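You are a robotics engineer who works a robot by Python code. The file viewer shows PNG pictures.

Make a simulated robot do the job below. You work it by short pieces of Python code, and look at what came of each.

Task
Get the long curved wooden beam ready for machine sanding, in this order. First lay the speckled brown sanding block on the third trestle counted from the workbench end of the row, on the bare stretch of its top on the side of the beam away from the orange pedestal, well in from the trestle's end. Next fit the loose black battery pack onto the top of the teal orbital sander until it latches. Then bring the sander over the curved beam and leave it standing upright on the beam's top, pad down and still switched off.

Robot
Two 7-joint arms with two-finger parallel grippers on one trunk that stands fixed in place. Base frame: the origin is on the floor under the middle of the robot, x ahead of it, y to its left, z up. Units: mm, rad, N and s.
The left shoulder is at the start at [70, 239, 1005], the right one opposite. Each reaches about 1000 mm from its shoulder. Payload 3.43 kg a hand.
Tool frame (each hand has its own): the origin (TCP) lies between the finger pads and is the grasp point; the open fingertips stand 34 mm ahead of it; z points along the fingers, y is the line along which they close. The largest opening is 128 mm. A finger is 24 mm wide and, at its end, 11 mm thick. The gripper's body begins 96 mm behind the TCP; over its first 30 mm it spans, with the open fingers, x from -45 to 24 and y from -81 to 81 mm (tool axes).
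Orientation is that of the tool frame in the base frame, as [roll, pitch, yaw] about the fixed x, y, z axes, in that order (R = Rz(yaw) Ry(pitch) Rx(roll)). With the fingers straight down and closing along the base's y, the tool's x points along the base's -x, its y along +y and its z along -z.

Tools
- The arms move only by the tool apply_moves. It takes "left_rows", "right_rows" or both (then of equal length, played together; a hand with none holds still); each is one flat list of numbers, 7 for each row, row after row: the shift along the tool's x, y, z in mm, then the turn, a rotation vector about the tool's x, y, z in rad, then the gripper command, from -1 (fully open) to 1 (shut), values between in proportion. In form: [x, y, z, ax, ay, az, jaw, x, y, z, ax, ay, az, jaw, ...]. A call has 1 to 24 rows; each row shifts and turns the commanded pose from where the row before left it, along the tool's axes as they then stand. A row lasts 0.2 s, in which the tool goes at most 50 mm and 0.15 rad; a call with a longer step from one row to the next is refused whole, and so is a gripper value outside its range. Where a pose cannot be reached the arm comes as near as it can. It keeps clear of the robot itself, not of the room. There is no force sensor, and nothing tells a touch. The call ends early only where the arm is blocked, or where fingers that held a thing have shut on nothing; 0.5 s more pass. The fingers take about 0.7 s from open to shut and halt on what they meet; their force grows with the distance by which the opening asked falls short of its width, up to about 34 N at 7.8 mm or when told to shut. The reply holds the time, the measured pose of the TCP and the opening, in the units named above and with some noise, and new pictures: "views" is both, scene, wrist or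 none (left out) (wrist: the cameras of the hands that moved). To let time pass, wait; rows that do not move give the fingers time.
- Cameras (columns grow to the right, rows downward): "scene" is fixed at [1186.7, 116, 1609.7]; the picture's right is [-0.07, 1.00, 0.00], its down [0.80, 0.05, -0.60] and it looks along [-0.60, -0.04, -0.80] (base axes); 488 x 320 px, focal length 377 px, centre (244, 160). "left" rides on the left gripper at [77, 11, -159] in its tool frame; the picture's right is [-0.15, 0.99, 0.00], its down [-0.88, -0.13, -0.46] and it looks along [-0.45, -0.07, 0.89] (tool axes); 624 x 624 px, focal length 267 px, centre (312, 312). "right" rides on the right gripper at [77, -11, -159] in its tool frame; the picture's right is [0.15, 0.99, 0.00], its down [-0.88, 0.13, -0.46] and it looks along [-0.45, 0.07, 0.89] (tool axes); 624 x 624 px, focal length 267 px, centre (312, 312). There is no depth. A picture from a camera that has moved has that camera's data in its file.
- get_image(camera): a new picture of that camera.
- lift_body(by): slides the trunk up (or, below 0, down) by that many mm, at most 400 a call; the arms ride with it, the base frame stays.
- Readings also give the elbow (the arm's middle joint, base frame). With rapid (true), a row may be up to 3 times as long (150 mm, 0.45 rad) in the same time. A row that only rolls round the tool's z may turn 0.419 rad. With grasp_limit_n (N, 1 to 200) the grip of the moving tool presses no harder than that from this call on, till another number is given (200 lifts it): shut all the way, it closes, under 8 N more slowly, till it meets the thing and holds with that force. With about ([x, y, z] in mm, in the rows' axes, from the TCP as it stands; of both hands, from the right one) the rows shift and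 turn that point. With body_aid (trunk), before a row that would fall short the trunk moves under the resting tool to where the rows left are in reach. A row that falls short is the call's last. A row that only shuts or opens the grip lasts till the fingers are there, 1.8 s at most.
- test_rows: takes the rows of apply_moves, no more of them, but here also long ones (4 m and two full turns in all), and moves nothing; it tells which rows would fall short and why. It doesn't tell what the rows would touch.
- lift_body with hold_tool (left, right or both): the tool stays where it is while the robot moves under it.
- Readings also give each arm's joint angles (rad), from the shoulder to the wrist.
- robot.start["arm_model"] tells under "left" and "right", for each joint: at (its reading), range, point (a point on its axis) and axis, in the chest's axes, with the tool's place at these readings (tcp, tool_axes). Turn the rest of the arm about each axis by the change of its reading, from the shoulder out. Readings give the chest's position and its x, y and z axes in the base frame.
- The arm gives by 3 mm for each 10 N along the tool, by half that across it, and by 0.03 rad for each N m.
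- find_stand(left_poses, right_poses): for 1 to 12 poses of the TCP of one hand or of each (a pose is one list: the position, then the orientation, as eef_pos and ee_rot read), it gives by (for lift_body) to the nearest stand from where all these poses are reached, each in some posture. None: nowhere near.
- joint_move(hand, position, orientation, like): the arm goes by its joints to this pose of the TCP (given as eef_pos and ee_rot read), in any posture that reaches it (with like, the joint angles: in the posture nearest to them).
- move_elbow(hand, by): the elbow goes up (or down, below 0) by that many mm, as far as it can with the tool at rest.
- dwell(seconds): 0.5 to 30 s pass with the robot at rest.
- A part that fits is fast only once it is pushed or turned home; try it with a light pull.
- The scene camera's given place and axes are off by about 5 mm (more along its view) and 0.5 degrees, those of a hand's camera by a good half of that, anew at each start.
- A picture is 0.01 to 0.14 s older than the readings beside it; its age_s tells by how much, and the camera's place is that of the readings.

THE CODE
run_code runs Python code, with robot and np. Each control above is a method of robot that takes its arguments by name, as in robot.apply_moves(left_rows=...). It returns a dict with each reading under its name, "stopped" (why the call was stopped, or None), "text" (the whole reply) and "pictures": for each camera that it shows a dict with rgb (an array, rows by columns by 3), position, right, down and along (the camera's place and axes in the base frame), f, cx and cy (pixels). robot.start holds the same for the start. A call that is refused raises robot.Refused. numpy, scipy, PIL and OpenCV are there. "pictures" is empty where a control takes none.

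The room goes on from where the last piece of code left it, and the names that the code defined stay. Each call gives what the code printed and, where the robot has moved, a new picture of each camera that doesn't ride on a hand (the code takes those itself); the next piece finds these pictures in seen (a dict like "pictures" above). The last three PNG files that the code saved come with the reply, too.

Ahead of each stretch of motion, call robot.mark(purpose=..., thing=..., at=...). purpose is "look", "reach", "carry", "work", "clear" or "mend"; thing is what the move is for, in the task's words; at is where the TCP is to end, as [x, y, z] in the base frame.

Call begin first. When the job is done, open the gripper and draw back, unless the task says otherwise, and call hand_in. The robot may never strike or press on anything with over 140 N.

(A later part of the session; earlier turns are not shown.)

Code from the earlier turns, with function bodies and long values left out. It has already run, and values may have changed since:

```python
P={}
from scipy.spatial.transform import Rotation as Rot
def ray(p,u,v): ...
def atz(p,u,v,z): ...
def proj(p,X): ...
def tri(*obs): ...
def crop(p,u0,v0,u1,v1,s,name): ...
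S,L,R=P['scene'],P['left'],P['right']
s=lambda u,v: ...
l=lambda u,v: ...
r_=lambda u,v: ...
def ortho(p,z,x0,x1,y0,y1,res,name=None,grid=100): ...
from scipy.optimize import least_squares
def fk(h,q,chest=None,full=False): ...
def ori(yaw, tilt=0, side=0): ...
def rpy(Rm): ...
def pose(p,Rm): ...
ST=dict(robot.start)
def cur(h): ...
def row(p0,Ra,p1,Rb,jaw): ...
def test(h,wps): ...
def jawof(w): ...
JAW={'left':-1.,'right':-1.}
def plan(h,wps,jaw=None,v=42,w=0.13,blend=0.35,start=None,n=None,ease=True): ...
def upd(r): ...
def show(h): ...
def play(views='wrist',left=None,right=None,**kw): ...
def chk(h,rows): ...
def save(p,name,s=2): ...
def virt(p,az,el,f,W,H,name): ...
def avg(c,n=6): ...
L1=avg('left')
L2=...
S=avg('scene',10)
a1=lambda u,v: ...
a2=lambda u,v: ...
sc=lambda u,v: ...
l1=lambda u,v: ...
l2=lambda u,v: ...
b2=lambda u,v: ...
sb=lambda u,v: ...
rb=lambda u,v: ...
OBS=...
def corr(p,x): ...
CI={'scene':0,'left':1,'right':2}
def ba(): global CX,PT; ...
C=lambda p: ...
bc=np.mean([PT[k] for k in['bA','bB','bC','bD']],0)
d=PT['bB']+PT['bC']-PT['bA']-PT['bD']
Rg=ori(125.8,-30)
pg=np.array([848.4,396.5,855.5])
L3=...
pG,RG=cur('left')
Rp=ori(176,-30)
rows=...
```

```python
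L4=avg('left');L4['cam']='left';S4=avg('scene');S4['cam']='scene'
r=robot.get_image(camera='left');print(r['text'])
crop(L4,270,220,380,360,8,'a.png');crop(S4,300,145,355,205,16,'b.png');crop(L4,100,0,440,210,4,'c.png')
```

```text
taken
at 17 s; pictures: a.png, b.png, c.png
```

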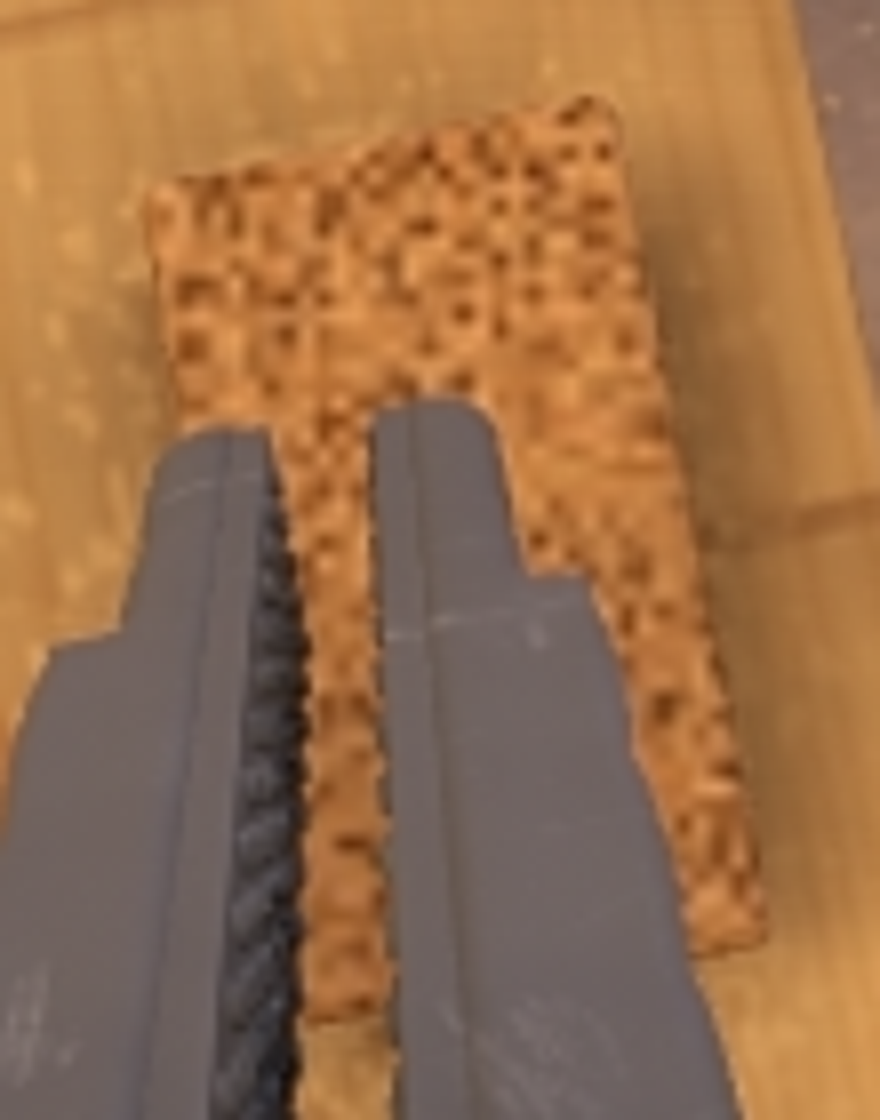

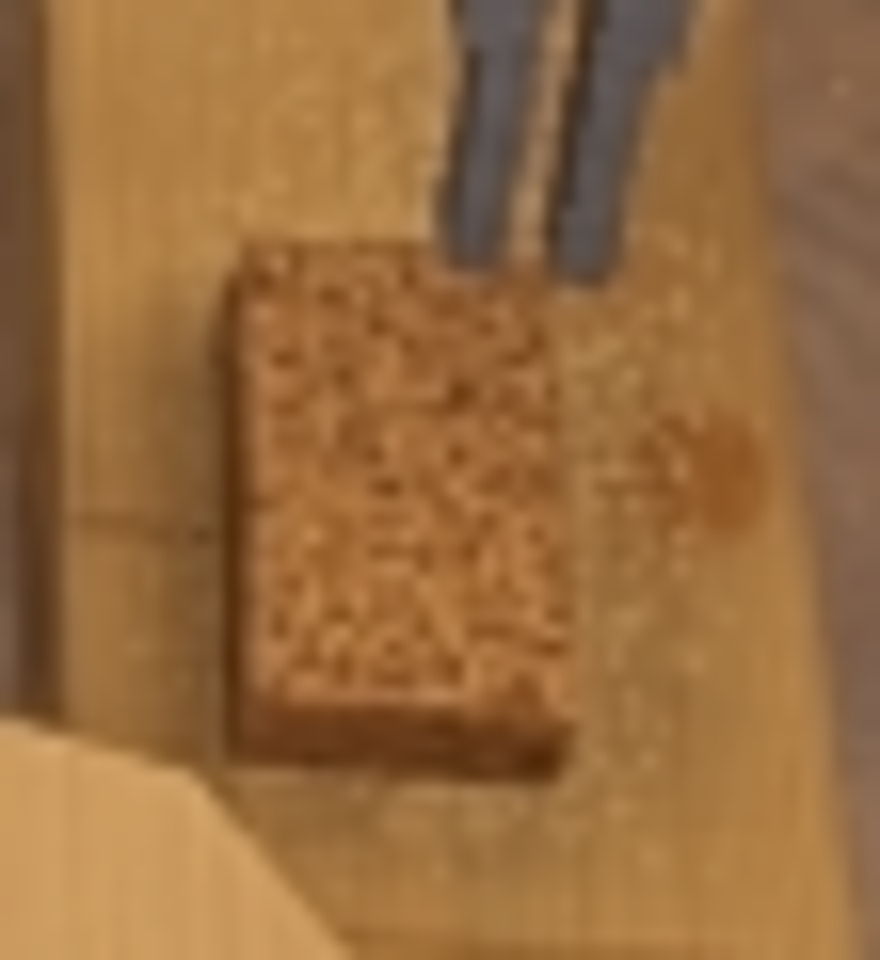

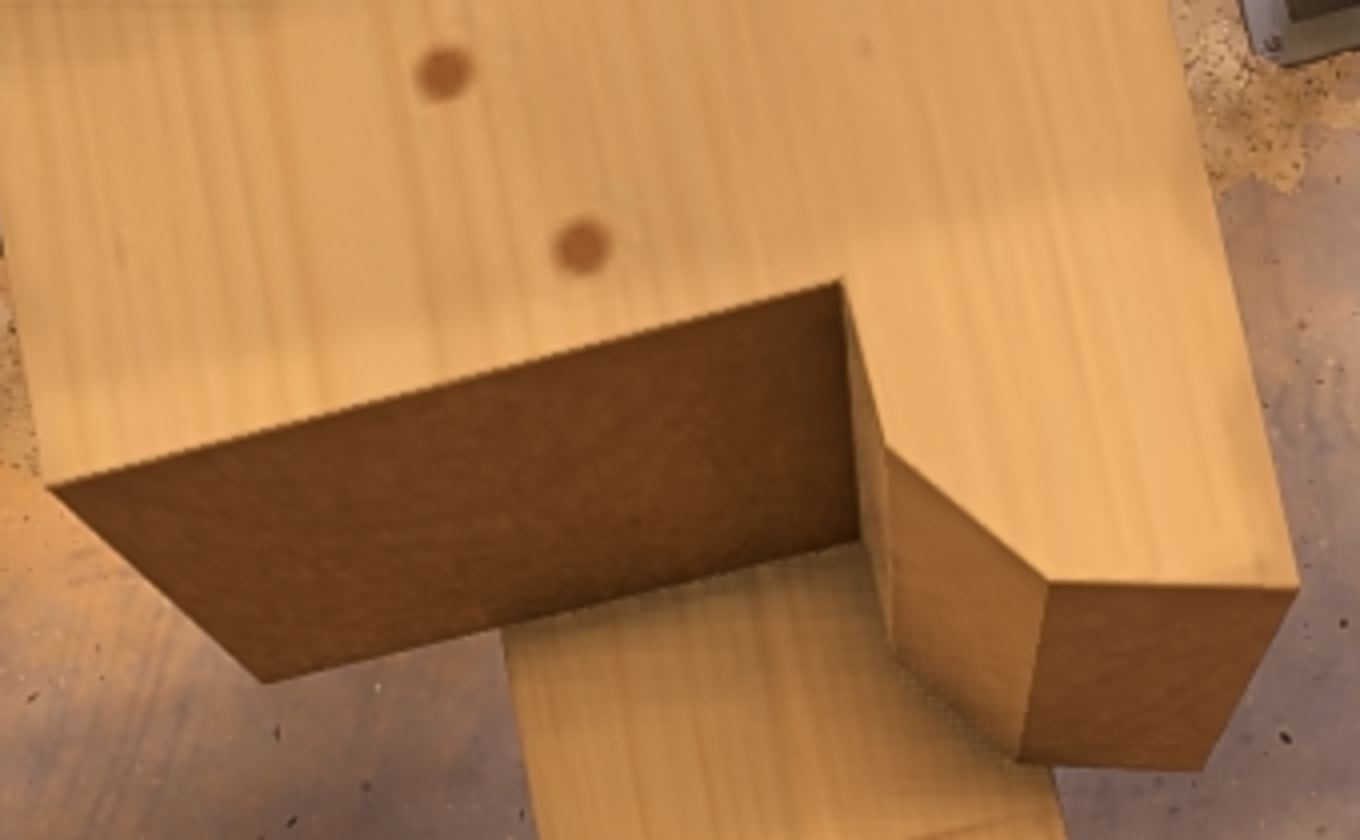

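```python
c4=lambda u,v:(L4,100+u/4,v/4);a4=lambda u,v:(L4,270+u/8,220+v/8);s4=lambda u,v:(S4,300+u/16,145+v/16);l3=lambda u,v:(L3,u/2,v/2)
OBS['cr2'].append(c4(842,277));OBS['cr3'].append(c4(44,486));OBS['crk'].append(c4(582,245));OBS['crk2'].append(c4(444,73))
OBS['cr1']=[c4(1300,588),l3(1158,558),s(886,566)];OBS['cr2'].append(l3(958,604))
OBS['Tck'].append(l3(119,199));OBS['Tcf1'].append(l3(40,122))
for k,uv in zip(['bA','bB','bC','bD'],[(692,417),(731,719),(560,739),(526,440)]):OBS[k].append(l3(*uv))
OBS['nA']=[a4(614,88),s4(252,695)];OBS['nD']=[a4(140,188),s4(580,712)];OBS['nB']=[a4(772,940),s4(242,240)]
ba()
for z in range(608,632,3):
    A,B,D=[atz(C(L4),*OBS[k][0][1:],z+27) for k in['nA','nB','nD']]
    print(z,(proj(C(L4),[*PT['cr2'][:2],z])-[100,0])*4,(proj(C(L4),[*PT['cr3'][:2],z])-[100,0])*4,(proj(C(L4),[*PT['cr1'][:2],z])-[100,0])*4,np.linalg.norm(A-B),np.linalg.norm(A-D),(B+D)/2,np.degrees(np.arctan2(*(B-A)[1::-1])))
p,Rm=cur('left')
for zz in [20,25,30,34]:print(zz,[(proj(C(L4),p+Rm@[12,y,zz])-[270,220])*8 for y in(-5,5)])
```

```text
[[-0.729  1.657  1.254 -0.006 -0.003 -0.003]
 [-0.573  1.659  2.044 -0.002  0.002  0.004]
 [ 0.438 -1.069 -0.094  0.001  0.001 -0.   ]]
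Tb1 [ 311.  -311.5  614.8] [0.4, 0.2, 0.1]
Tb2 [ 310.5 -165.8  615.6] [0.1, 0.1, 0.1]
knot [ 647.5 -238.8  616.4] [0.1, 0.4, 0.3, 0.2]
Tc1 [341.7 256.9 611.3] [0.0, 0.0]
Tc2 [341.6 402.8 613.1] [0.2, 0.1]
cr2 [688.  294.9 696.2] [0.6, 0.4, 0.8, 0.1, 0.4]
cr3 [689.3 475.  694.3] [0.7, 0.3, 0.5, 0.1]
crk [709.8 347.1 695.6] [0.3, 0.2, 0.6, 0.4, 0.3]
crk2 [757.1 370.  694.7] [0.1, 0.3, 0.4, 0.2]
Tck [1420.3  286.3  621.7] [0.3, 0.8, 0.2]
Tcf1 [1519.9  258.5  623.8] [0.1, 0.7, 0.2]
Tcf2 [1522.2  401.2  623.2] [0.1, 0.0]
Tah [ 845.2 -789.   622.5] [0.1, 0.1]
bA [861.9 324.5 841.6] [0.6, 0.8, 0.6, 0.4]
bB [799.1 412.6 840. ] [0.5, 0.9, 0.4, 0.3]
bC [848.7 447.8 841.2] [0.4, 1.0, 0.6, 0.5]
bD [912.7 358.7 839.3] [0.7, 1.0, 0.5, 0.6]
led [923.8 -91.9 844.5] [0.2, 0.2]
batB [895.6 -99.2 814.2] [0.0, 0.0]
batC [961.1 -97.3 815.5] [0.0, 0.0]
cr1 [601.  218.  695.8] [0.4, 0.8, 0.7]
nA [564.3 286.4 644. ] [0.0, 0.0]
nD [564.4 347.5 645.2] [0.0, 0.0]
nB [455.7 288.7 642.7] [0.0, 0.2]
608 [864.486 561.93 ] [278.062 699.429] [1191.035  789.295] 112.14831698121644 63.264505541633525 [511.356 318.132 635.   ] 178.68922063525727
611 [863.945 554.91 ] [272.038 693.935] [1193.741  784.344] 110.93213275229458 62.57843823397027 [511.    318.162 638.   ] 178.68922063525727
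614 [863.394 547.753] [265.9   688.337] [1196.502  779.292] 109.71594852337279 61.892370926307 [510.645 318.193 641.   ] 178.68922063525727
617 [862.832 540.453] [259.644 682.632] [1199.319  774.138] 108.49976429445105 61.20630361864374 [510.29  318.223 644.   ] 178.6892206352573
620 [862.259 533.008] [253.268 676.817] [1202.194  768.877] 107.28358006552926 60.52023631098048 [509.934 318.253 647.   ] 178.68922063525727
623 [861.674 525.412] [246.767 670.888] [1205.128  763.507] 106.06739583660742 59.834169003317214 [509.579 318.283 650.   ] 178.68922063525727
626 [861.078 517.662] [240.138 664.843] [1208.125  758.024] 104.85121160768573 59.14810169565395 [509.224 318.313 653.   ] 178.6892206352573
629 [860.469 509.751] [233.377 658.678] [1211.185  752.424] 103.6350273787639 58.46203438799069 [508.868 318.343 656.   ] 178.6892206352573
20 [array([271.665, 469.471]), array([385.29, 453.27])]
25 [array([272.93 , 449.809]), array([383.908, 433.919])]
30 [array([274.137, 431.041]), array([382.589, 415.451])]
34 [array([275.064, 416.629]), array([381.576, 401.272])]
at 17 s; pictures: none, as the robot has not moved
```

```python
Rg=ori(178.7,0);pg=np.array([510.5,318.2,653.5])
rows=plan('left',[(pg+[0,0,62],Rg),(pg,Rg)],jaw=jawof(96),v=[30,22],w=0.11);print(len(rows),chk('left',rows))
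if 'every' in chk('left',rows):
    robot.mark(purpose='mend',thing='speckled brown sanding block',at=list(pg))
    r=play(left=rows,views='none',grasp_limit_n=200);L5=avg('left');L5['cam']='left';save(L5,'a.png');S5=avg('scene');crop(S5,280,110,380,220,9,'b.png')
```

```text
9 every row is in reach
left t 20.1 pos [513.6 317.6 654.3] z [-0.001  0.001 -1.   ] y [-0.018 -1.    -0.001] w 96.2 q [1.765, 0.946, -2.173, 2.049, -1.682, 1.127, 1.077] elbow [341.6, 570.8, 1037.8] chest [3.8, 1.4, 1005.2] stopped None
at 20 s; pictures: scene, a.png, b.png
```

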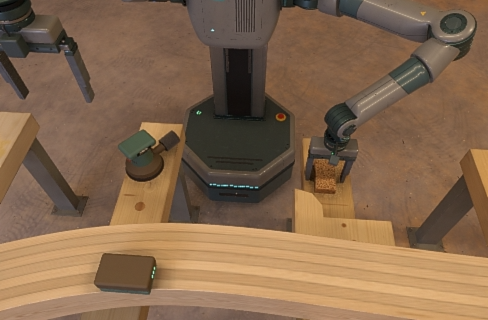

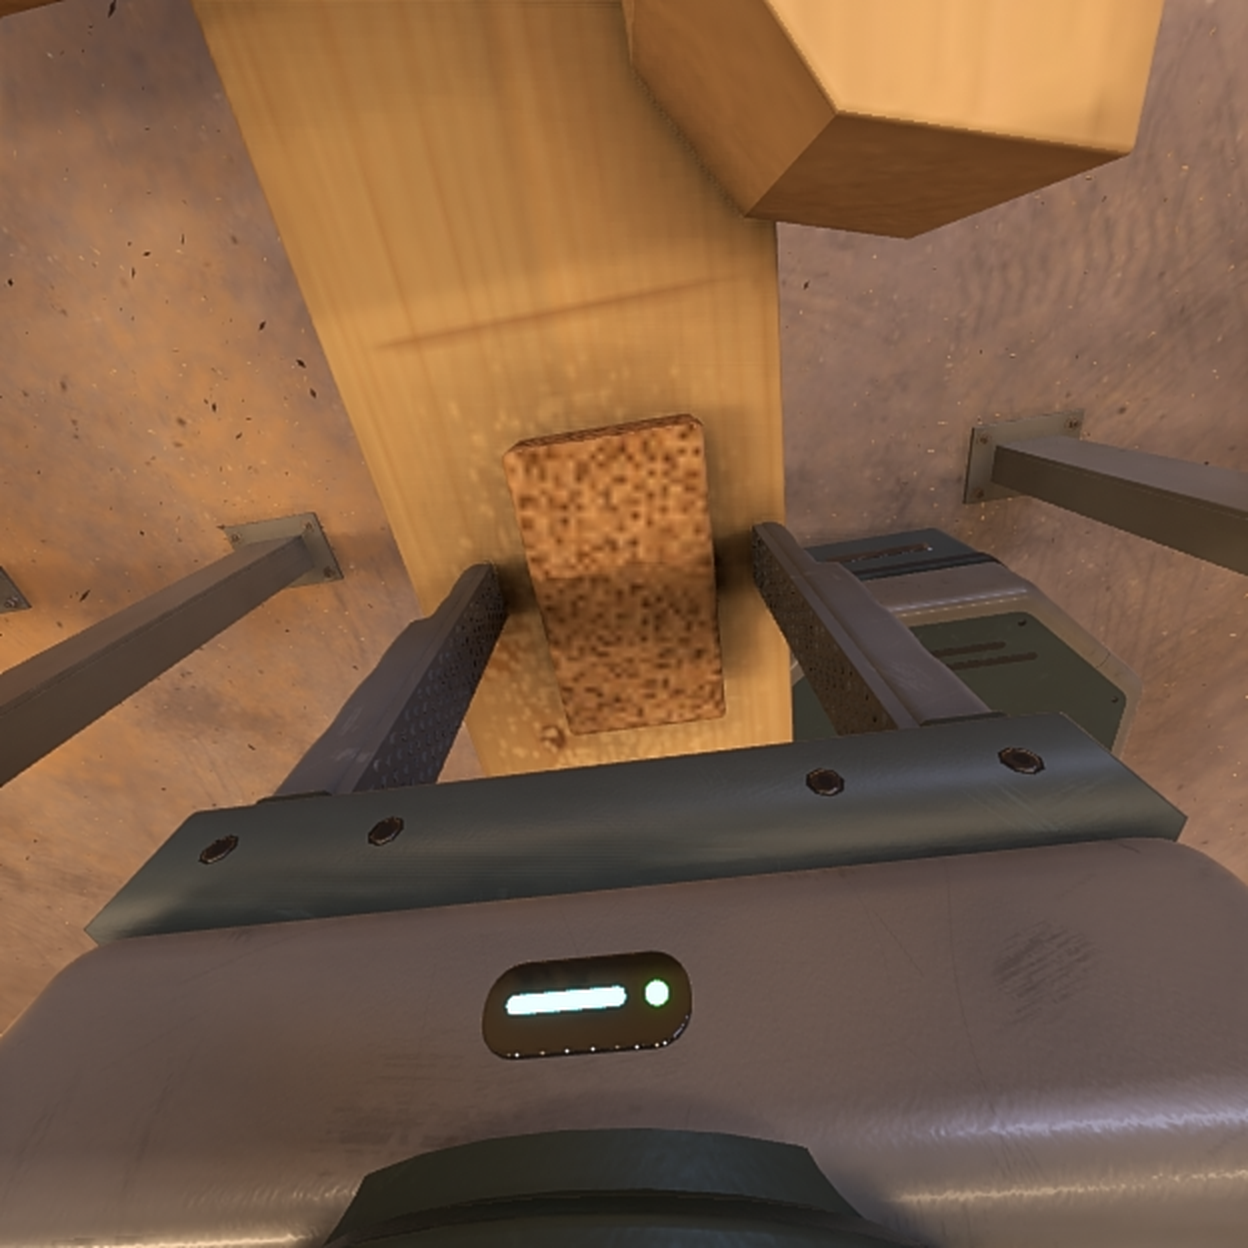

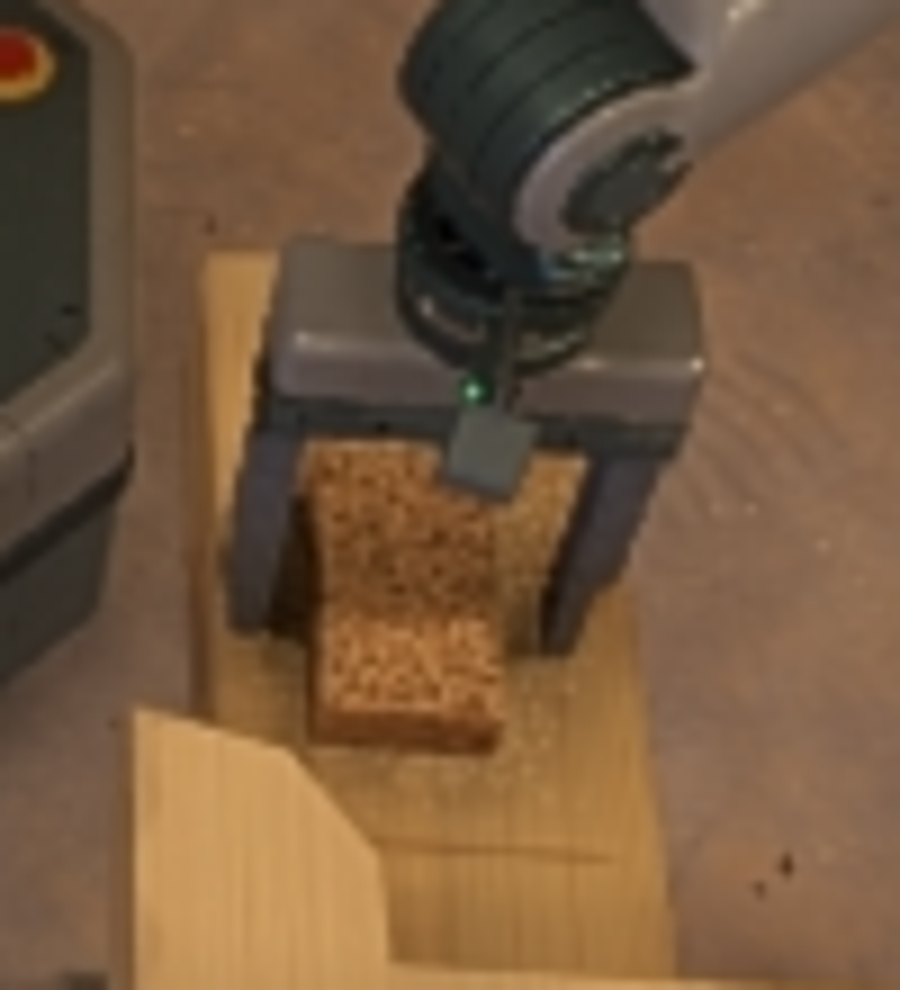

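```python
p5,R5=cur('left')
robot.mark(purpose='mend',thing='speckled brown sanding block',at=[503,330,float(p5[2])])
r=play(left=[[0,0,0,0,0,0,1]],views='none')
pe=np.array([503,330,p5[2]-0.5])
rows=plan('left',[(p5+[-2,3,35],R5),(pe+[0,0,28],R5),(pe,R5)],v=[18,12,10],start=(p5,R5))
r=play(left=rows,views='none');L6=avg('left');L6['cam']='left';save(L6,'a.png')
```

```text
left t 21.1 pos [513.8 319.5 652.7] z [-0.003  0.001 -1.   ] y [-0.018 -1.    -0.001] w 60.8 q [1.765, 0.946, -2.171, 2.046, -1.679, 1.127, 1.072] elbow [340.4, 571.7, 1039.8] chest [3.8, 1.4, 1005.2] stopped None
left t 23.0 pos [502.2 332.3 653.6] z [-0.003  0.001 -1.   ] y [-0.018 -1.    -0.001] w 60.8 q [1.759, 0.995, -2.162, 2.075, -1.698, 1.143, 1.059] elbow [325.4, 581.2, 1038.9] chest [3.8, 1.5, 1005.2] stopped None
at 23 s; pictures: scene, a.png
```

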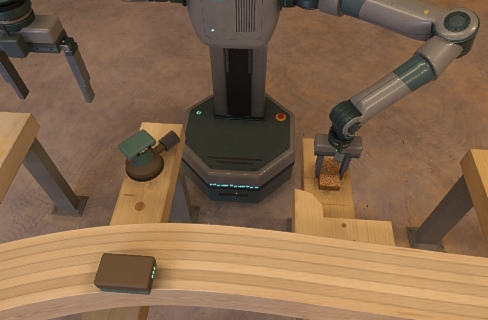

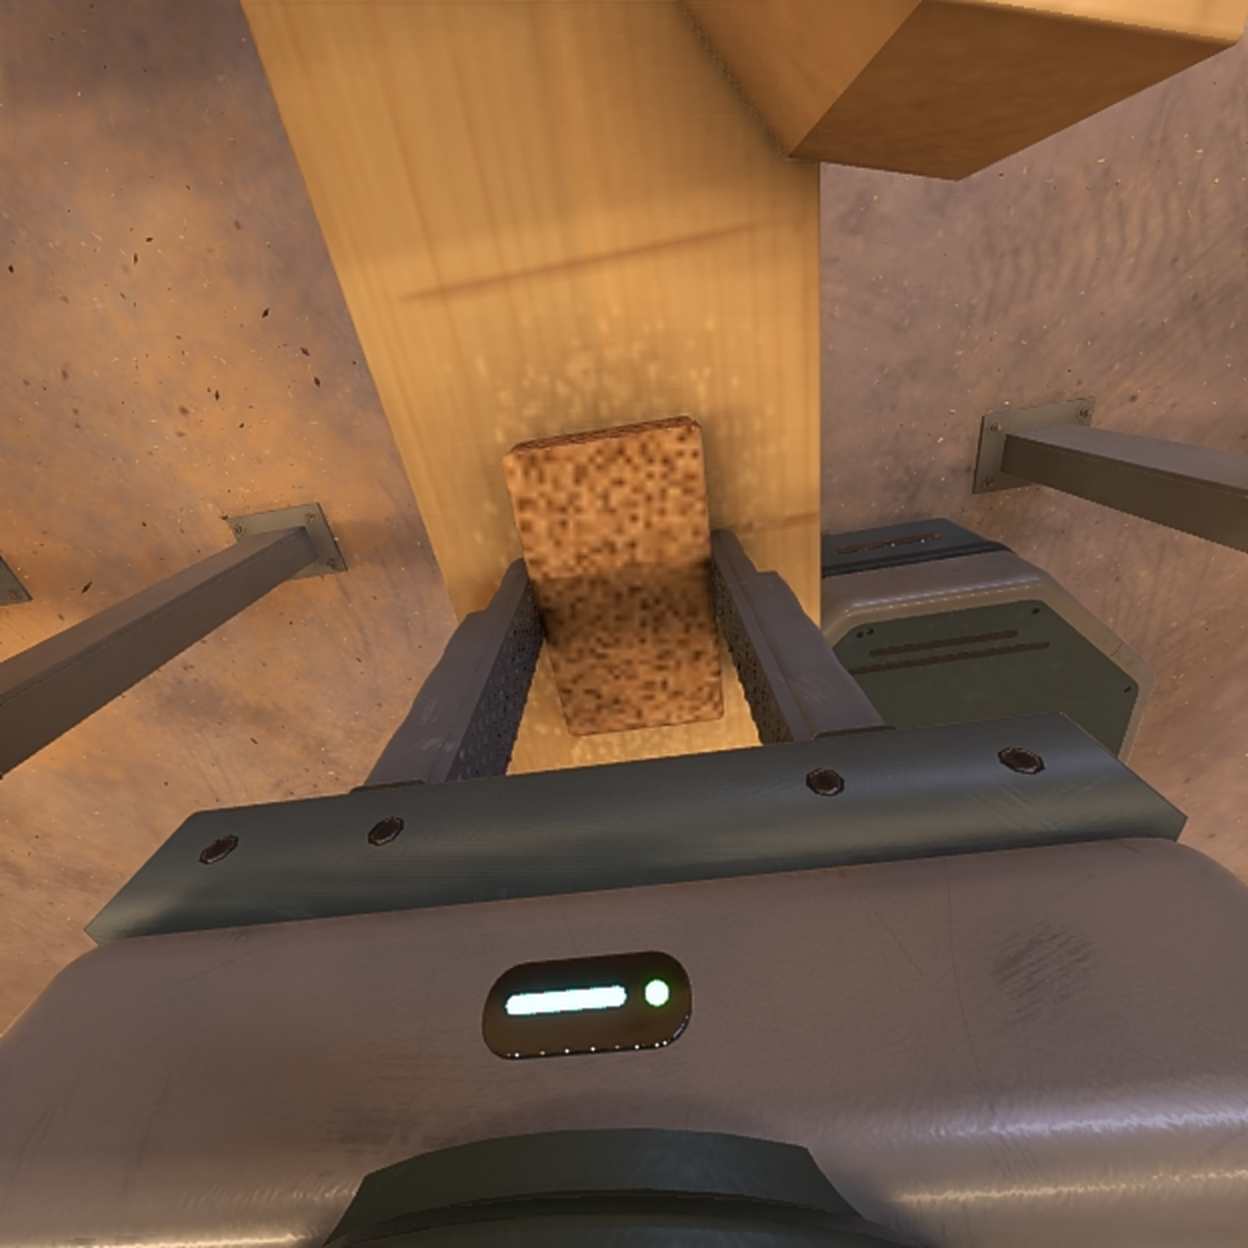

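```python
p6,R6=cur('left')
robot.mark(purpose='clear',thing='speckled brown sanding block',at=[503,335,860])
JAW['left']=jawof(100)
rows=[[0,0,0,0,0,0,jawof(100)]]+plan('left',[([503,335,860],R6)],v=40)
r=play(left=rows,views='none')
Rb=ori(0,32);pb=np.array([920,-154,858.]);pre=pb-105*Rb[:,2]
rows=plan('right',[(pre,Rb)]);print(len(rows),chk('right',rows),test('right',[(pre,Rb),(pb,Rb)]))
if 'every' in chk('right',rows):
    robot.mark(purpose='reach',thing='black battery pack',at=list(pre))
    r=play(right=rows,views='none');R1=avg('right',10);R1['cam']='right';save(R1,'a.png');crop(R1,230,220,400,350,7,'b.png')
```

```text
left t 25.4 pos [500.4 334.5 859.4] z [-0.003  0.001 -1.   ] y [-0.018 -1.    -0.001] w 99.9 q [2.117, 1.044, -2.004, 2.094, -1.319, 1.482, 0.962] elbow [284.1, 594.3, 1118.3] chest [5.6, 1.8, 1004.6] stopped None
9 every row is in reach every row is in reach
right t 28.4 pos [ 863.9 -156.8  947.8] z [ 0.529  0.003 -0.849] y [-0.006  1.    -0.001] w 128.0 q [1.859, 0.367, -1.717, 1.122, -1.702, 1.241, -2.349] elbow [466.0, -361.8, 1112.9] chest [4.9, 0.7, 1004.1] stopped None
at 28 s; pictures: scene, a.png, b.png
```

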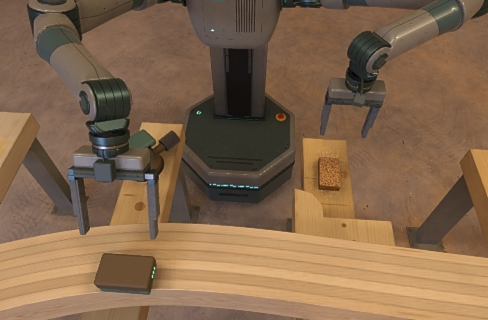

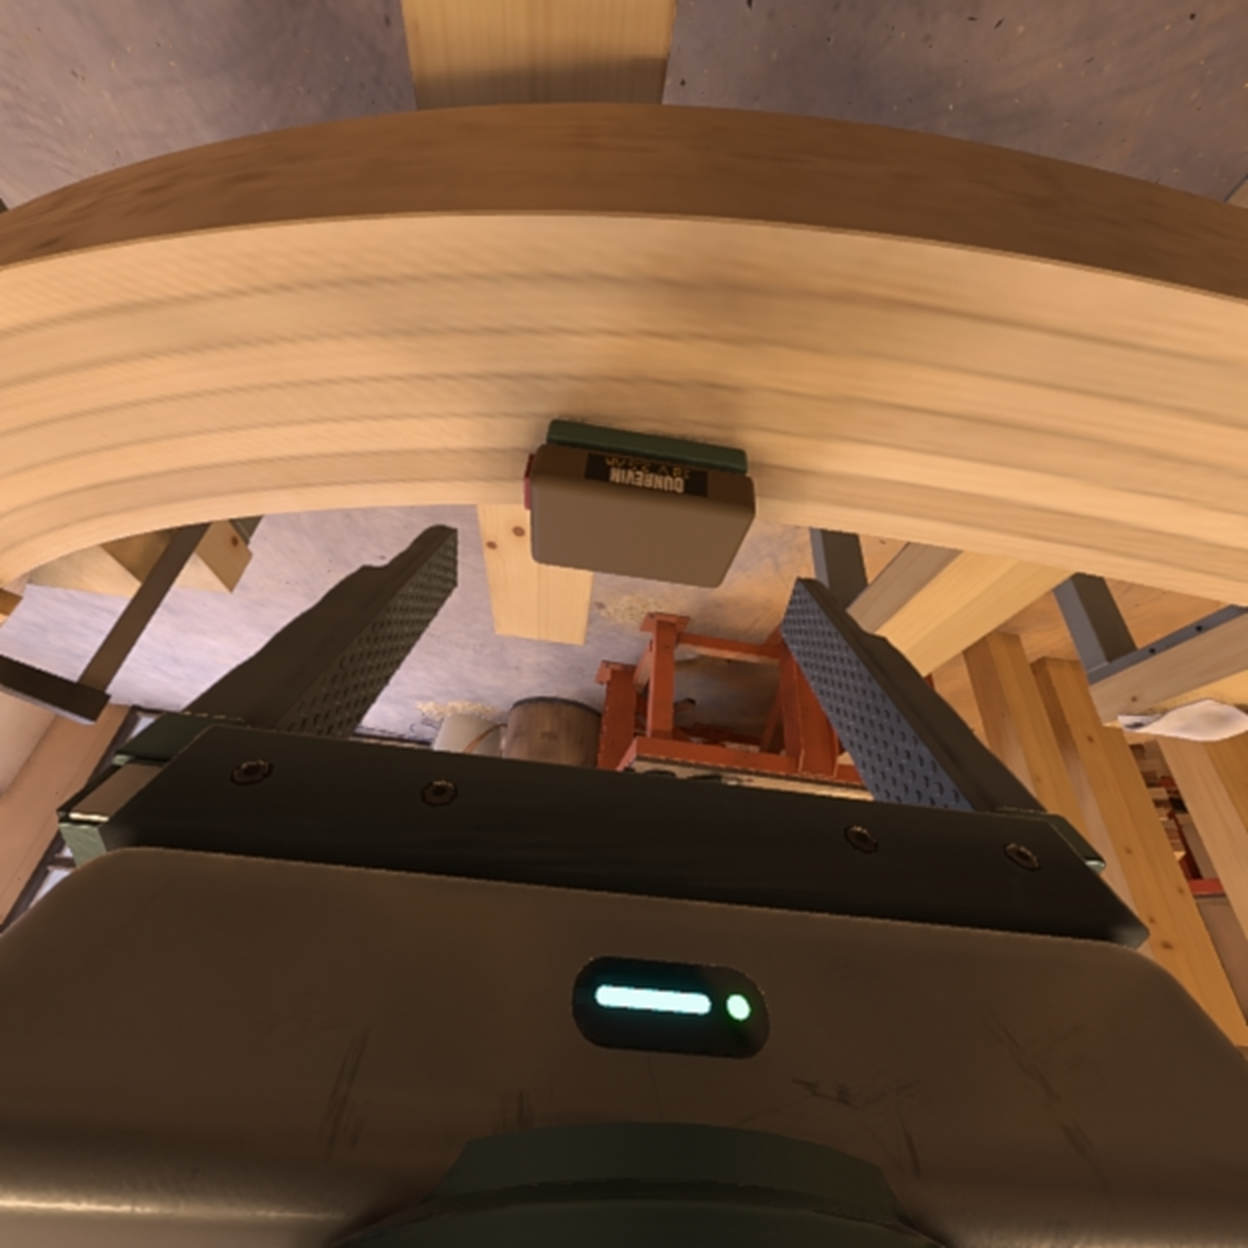

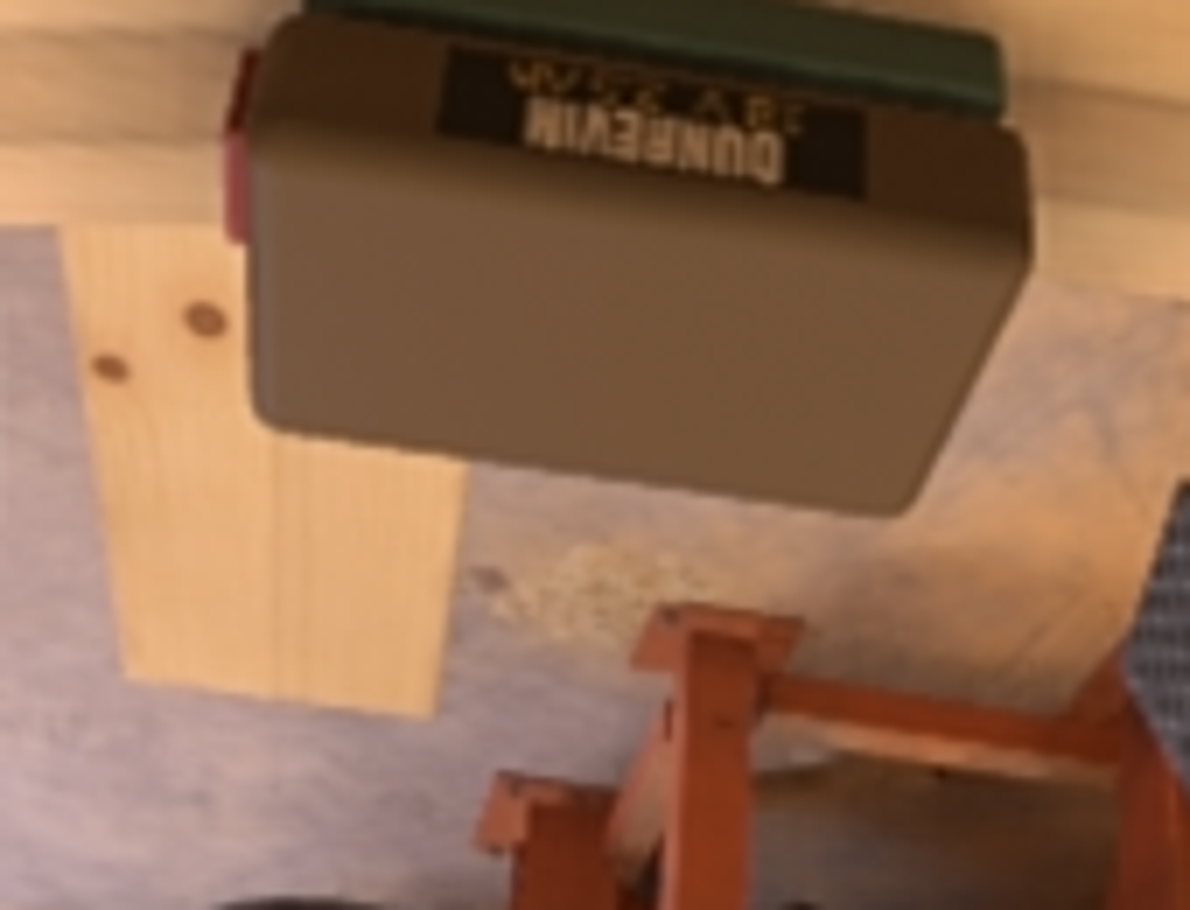

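```python
q1=lambda u,v:(R1,230+u/7,220+v/7);r1=lambda u,v:(R1,u/2,v/2)
OBS['Tbk1']=[q1(205,319),l2(599,333)];OBS['Tbk2']=[q1(110,368),l2(591,318)];OBS['Tbf1']=[q1(432,718),l2(447,345)];OBS['Tbf2']=[q1(124,680),l2(488,299)]
OBS['batB'].append(q1(1002,32));OBS['batA']=[r1(550,419),rb(272,193)]
import io,contextlib
with contextlib.redirect_stdout(io.StringIO()): ba()
print(CX,[(k,PT[k]) for k in['batA','batB','batC','led','Tbk1','Tbf1','knot']])
def raybox(p,u,v,c,yaw,half,r):
    o,d=ray(p,u,v);Rz=Rot.from_euler('z',yaw,degrees=True).as_matrix()
    o=Rz.T@(o-c);d=Rz.T@d;t0=-o@d;t=t0+np.linspace(-90,90,1801)
    q=np.abs(o+t[:,None]*d)-(np.array(half)-r)
    return (np.linalg.norm(np.maximum(q,0),axis=1)+np.minimum(q.max(1),0)).min()-r
sil=[q1(*a) for a in[(245,260),(250,380),(300,433),(600,477),(870,517),(930,482),(1020,290),(1030,200),(254,70),(330,18),(650,65),(980,118),(262,420),(906,512)]]+[sb(*a) for a in[(330,157),(600,176),(850,195),(258,215),(180,470),(912,290)]]+[b2(*a) for a in[(450,130),(750,153),(380,170),(200,440),(165,580),(785,250)]]
def fitbox(sil,x0):
    cs=[(C(p),u,v) for p,u,v in sil]
    f=lambda x:np.array([raybox(p,u,v,x[:3],x[3],x[4:7],x[7])/np.linalg.norm(p['position']-x[:3])*p['f'] for p,u,v in cs]+list((x-x0)*0.02))
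    o=least_squares(f,x0,diff_step=1e-5,loss='soft_l1');print(o.x,o.fun[:len(sil)].round(1));return o.x
BX=fitbox(sil,np.array([928,-150,843,90,54,34,16,5.]))
print('tab',[atz(C(R1),*q1(*a)[1:],z) for z in(844,848,852) for a in[(225,130),(228,240)]],tri(q1(225,130),rb(165,358)),tri(q1(228,240),rb(165,472)),tri(q1(245,50),rb(187,300)))
crop(R1,250,200,390,300,9,'a.png');ortho(C(R1),814.5,760,1020,-350,300,0.5,'b.png',50)
```

```text
[[-1.163  1.085  0.705 -0.007 -0.003 -0.003]
 [-0.73   1.381  2.047 -0.003  0.002  0.004]
 [-0.862 -0.041  0.114  0.002  0.003 -0.002]] [('batA', array([ 895.192, -200.39 ,  816.671])), ('batB', array([895.773, -98.437, 814.358])), ('batC', array([961.448, -97.713, 814.828])), ('led', array([924.113, -92.4  , 843.981])), ('Tbk1', array([1229.361, -264.686,  616.435])), ('Tbf1', array([1496.741, -166.723,  615.543])), ('knot', array([ 648.009, -239.315,  615.788]))]
[ 928.041 -148.939  845.946   90.245   55.655   33.92    14.726    6.853] [ 0.  -0.2 -0.3 -0.   0.3  0.4 -0.2 -0.5  0.4 -0.2  0.2 -0.  -0.1  0.2
  0.2  0.1 -0.1 -0.2 -0.2  0.2  0.1 -0.1 -0.2 -0.   0.2  0.1]
tab [array([ 910.282, -208.977,  844.   ]), array([ 933.082, -209.136,  844.   ]), array([ 906.296, -208.17 ,  848.   ]), array([ 928.635, -208.325,  848.   ]), array([ 902.31 , -207.362,  852.   ]), array([ 924.187, -207.514,  852.   ])] (array([ 930.3, -213. ,  823.4]), [0.7, 0.7]) (array([ 945.6, -211.1,  833.4]), [0.1, 0.1]) (array([ 921.1, -210.6,  816.8]), [0.5, 0.5])
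at 28 s; pictures: a.png, b.png
```

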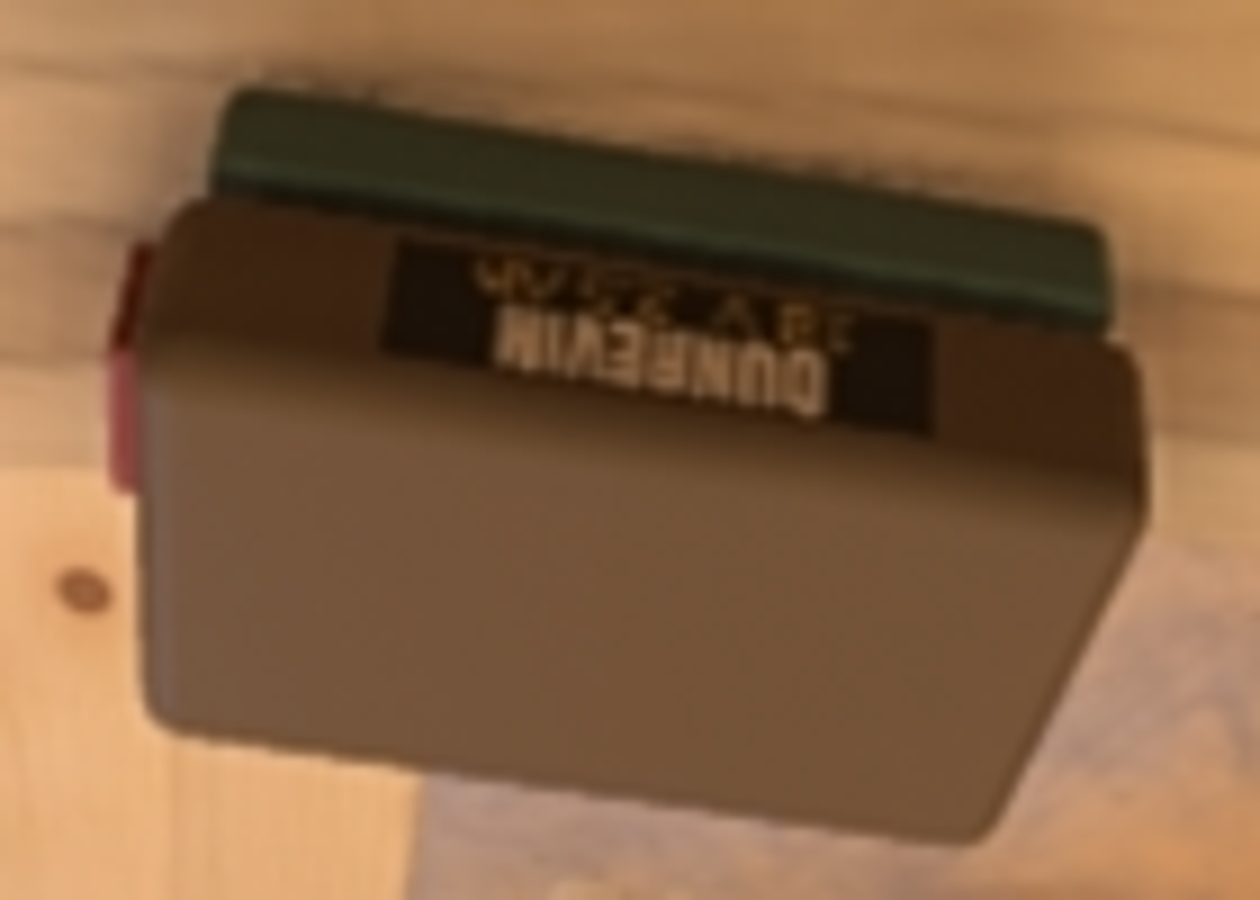

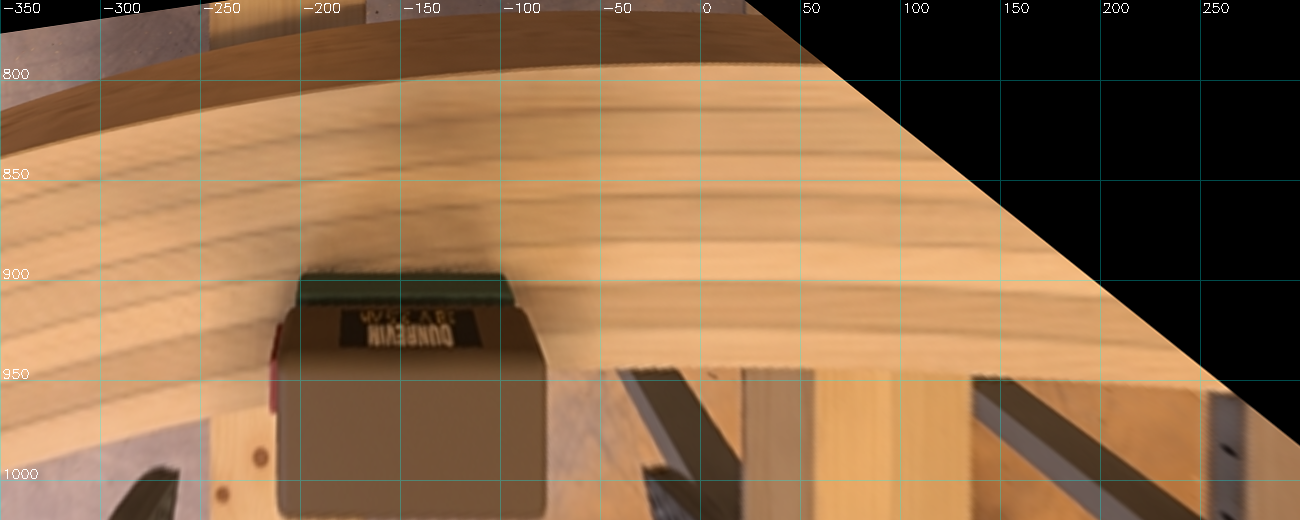

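```python
sa=lambda u,v:(S,100+u/12,115+v/12);la=lambda u,v:(L,30+u/9,125+v/9);ra=lambda u,v:(R,305+u/8,55+v/8)
crop(L2,505,140,624,245,10,'a.png');crop(S,110,120,190,190,14,'b.png')
silS=[sa(*a) for a in[(260,325),(470,190),(560,195),(650,280),(240,420),(300,490),(670,325),(213,378),(510,172)]]+[la(*a) for a in[(135,550),(92,830),(130,912),(340,1025),(270,497),(370,553),(195,477),(410,1045),(470,1000)]]+[ra(*a) for a in[(420,360),(480,303),(565,325),(675,505),(660,635),(610,685),(180,725),(290,880),(200,595),(330,455),(400,870),(520,762),(515,286),(695,570),(330,918),(146,665)]]
SX=fitbox(silS,np.array([497,-255,725,-43,50,35,14,9.]))
```

```text
[ 500.835 -257.276  728.092  -41.034   49.122   34.087   12.261    9.816] [ 0.2  0.2  0.2  0.  -0.5  0.1 -0.2 -0.  -0.   0.2  0.1 -0.4  0.   0.2
  0.1  0.3 -0.2 -0.1  0.2  0.  -0.1  0.1  0.1  0.4  0.1 -0.  -0.8 -0.1
 -0.1 -0.  -0.2 -0.4  0.4  0.4]
at 28 s; pictures: a.png, b.png
```

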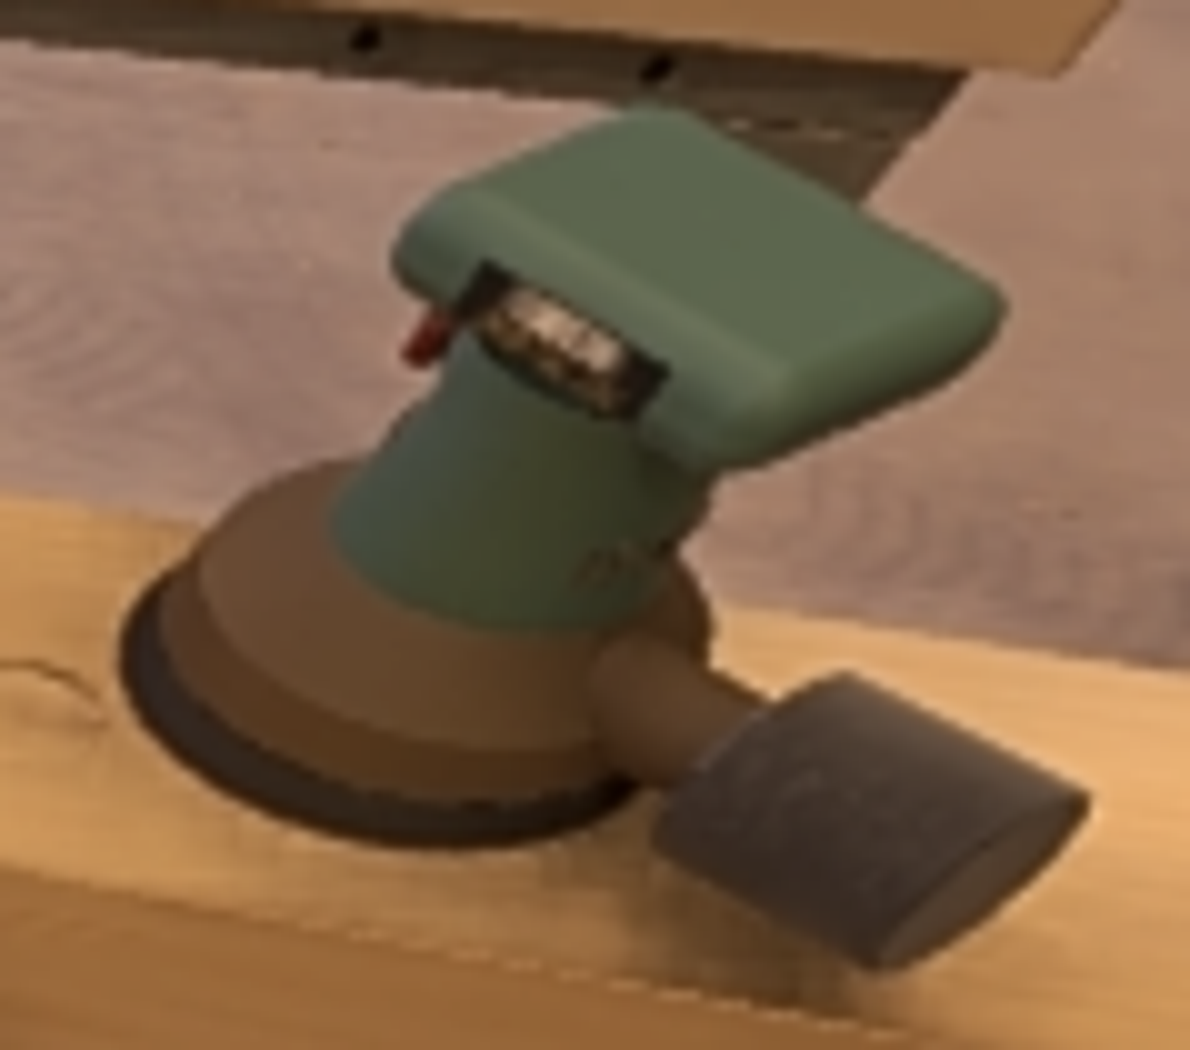

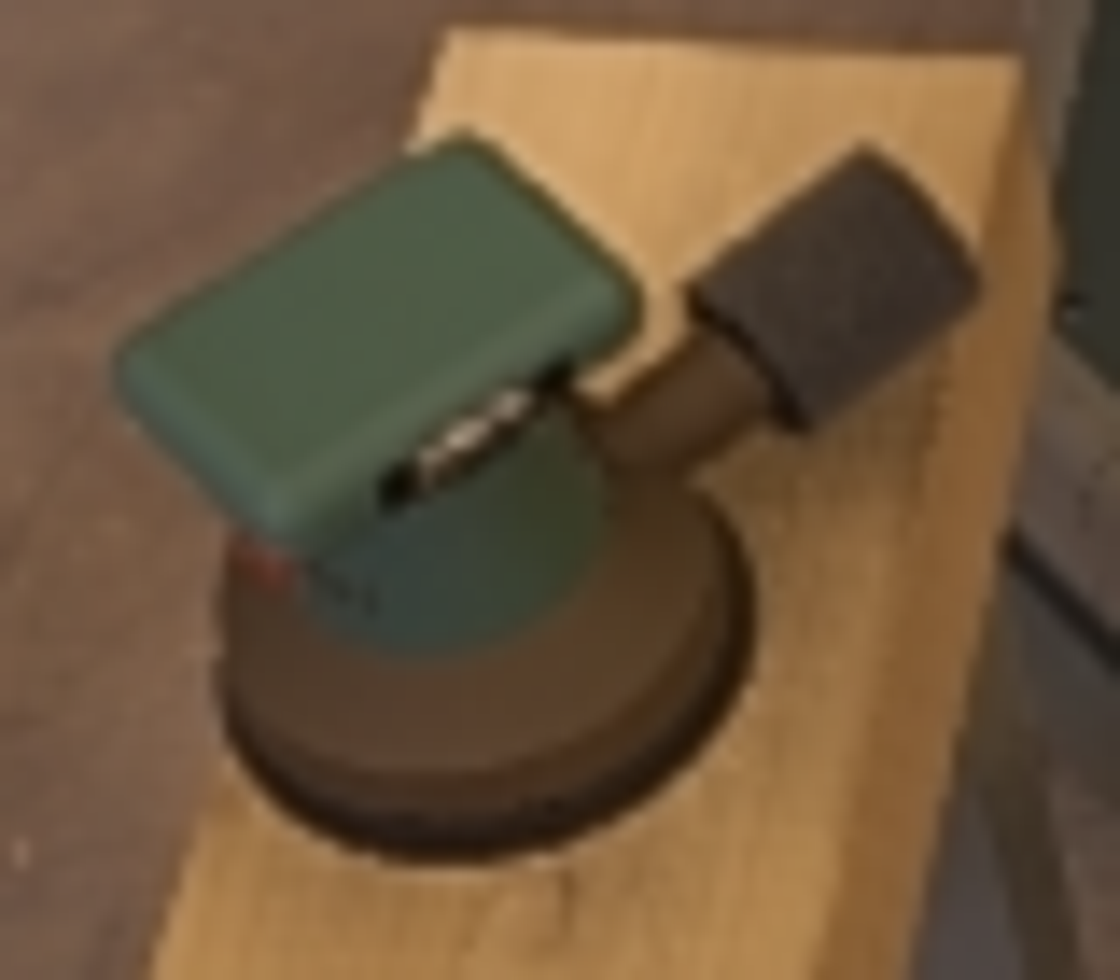

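```python
l2a=lambda u,v:(L2,505+u/10,140+v/10)
silS+=[l2a(*a) for a in[(470,176),(610,113),(700,117),(960,259),(1008,308),(950,380),(770,462),(389,255),(710,473)]]
SX=fitbox(silS,SX)
def circ(pts):
    pts=np.array(pts)[:,:2];o=least_squares(lambda x:np.linalg.norm(pts-x[:2],axis=1)-x[2],[*pts.mean(0),60]);return o.x,o.fun.round(1)
print(circ([atz(C(R),*ra(*a)[1:],622) for a in[(107,680),(140,525),(230,418),(350,376),(160,858),(250,935),(340,957),(480,905),(570,780)]]))
print(circ([atz(C(L),*la(*a)[1:],617) for a in[(930,790),(900,660),(820,550),(880,925),(760,970),(500,460)]]))
sc_=SX[:2];yawS=SX[3]+90
Rz=lambda a:Rot.from_euler('z',a,degrees=True).as_matrix()
for t,pb in[(40,[943,-149.3,856]),(45,[943,-149.3,856]),(48,[942.6,-149.3,856.1])]:
    pb=np.array(pb);off=pb-[928,-149,814.5];ps=np.r_[sc_,740.3]+Rz(yawS)@off
    print(t,ps,test('right',[(pb,ori(0,t)),(pb+[-10,0,60],ori(0,t)),(ps+[0,0,130],ori(yawS,t)),(ps+[0,0,-10],ori(yawS,t))]))
```

```text
[ 500.58  -257.196  727.731  -41.121   49.081   34.113   12.741    9.88 ] [ 0.1  0.1  0.2 -0.  -0.5  0.1 -0.3  0.  -0.1  0.2  0.  -0.3  0.1 -0.
 -0.1  0.2 -0.1 -0.2  0.1 -0.  -0.3  0.   0.1  0.4  0.2  0.  -0.9 -0.2
 -0.1  0.  -0.3 -0.5  0.5  0.5 -0.5 -0.3  0.4  0.3  0.6  0.5  0.4 -0.5
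  0.1]
(array([ 500.646, -258.581,   61.483]), array([-0.4,  0.6,  0.4, -0.5, -0.4, -0.3,  0.4,  0.4, -0.3]))
(array([ 499.536, -257.125,   62.03 ]), array([-0.5,  0.3,  0.2, -0. ,  0.2, -0.2]))
40 [ 510.67  -246.094  781.8  ] every row is in reach
45 [ 510.67  -246.094  781.8  ] every row is in reach
48 [ 510.407 -246.395  781.9  ] every row is in reach
at 28 s; pictures: scene
```

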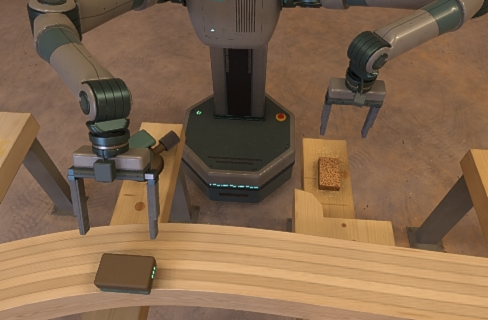

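```python
r=robot.get_image(camera='right');print([k for k in r if k!='pictures'])
# commanded pose estimate for the right hand: from averaged camera places
def camtool(h):
    p=P[h];Rt=Rot.from_euler('xyz',robot.start[h+'_ee_rot']).as_matrix()
    B=np.array([p['right'],p['down'],p['along']]).T
    return Rt.T@(p['position']-robot.start[h+'_eef_pos']),Rt.T@B
print(camtool('right'))
print(np.array([robot.get_image(camera='right')['pictures']['right']['position'] for i in range(6)]))
pc,Rc=cur('right');print(Rc.T@(R1['position']-pc))
Rb=ori(0.2,46);pb=np.array([942.5,-149.2,856.])
CMD={'right':(0.5*(pc+pre),ori(0.1,32))}
rows=plan('right',[(pb-62*Rb[:,2],Rb),(pb,Rb)],v=[26,18],w=0.1,start=(pc,Rc));print(len(rows),chk('right',rows))
if 'every' in chk('right',rows):
    robot.mark(purpose='reach',thing='black battery pack',at=list(pb))
    r=play(right=rows,views='none');R2=avg('right',10);R2['cam']='right';save(R2,'a.png');crop(R2,200,200,440,370,5,'b.png');S7=avg('scene');crop(S7,70,215,190,310,9,'c.png')
```

```text
['stopped', 'text', 'taken']
(array([  75.813,  -10.625, -158.342]), array([[ 0.148, -0.88 , -0.451],
       [ 0.989,  0.132,  0.066],
       [ 0.001, -0.456,  0.89 ]]))
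[[ 713.  -168.2 1041.8]
 [ 713.  -168.2 1041.8]
 [ 713.  -168.2 1041.8]
 [ 713.  -168.2 1041.8]
 [ 713.  -168.2 1041.8]
 [ 713.  -168.2 1041.8]]
[  78.459  -10.5   -159.595]
7 every row is in reach
right t 30.3 pos [ 942.9 -148.1  856.6] z [ 0.717 -0.002 -0.697] y [0.003 1.    0.   ] w 128.0 q [1.691, 0.298, -1.785, 0.998, -1.993, 0.906, -2.215] elbow [487.2, -334.8, 1048.7] chest [5.2, 0.9, 1004.1] stopped None
at 30 s; pictures: scene, a.png, b.png, c.png
```

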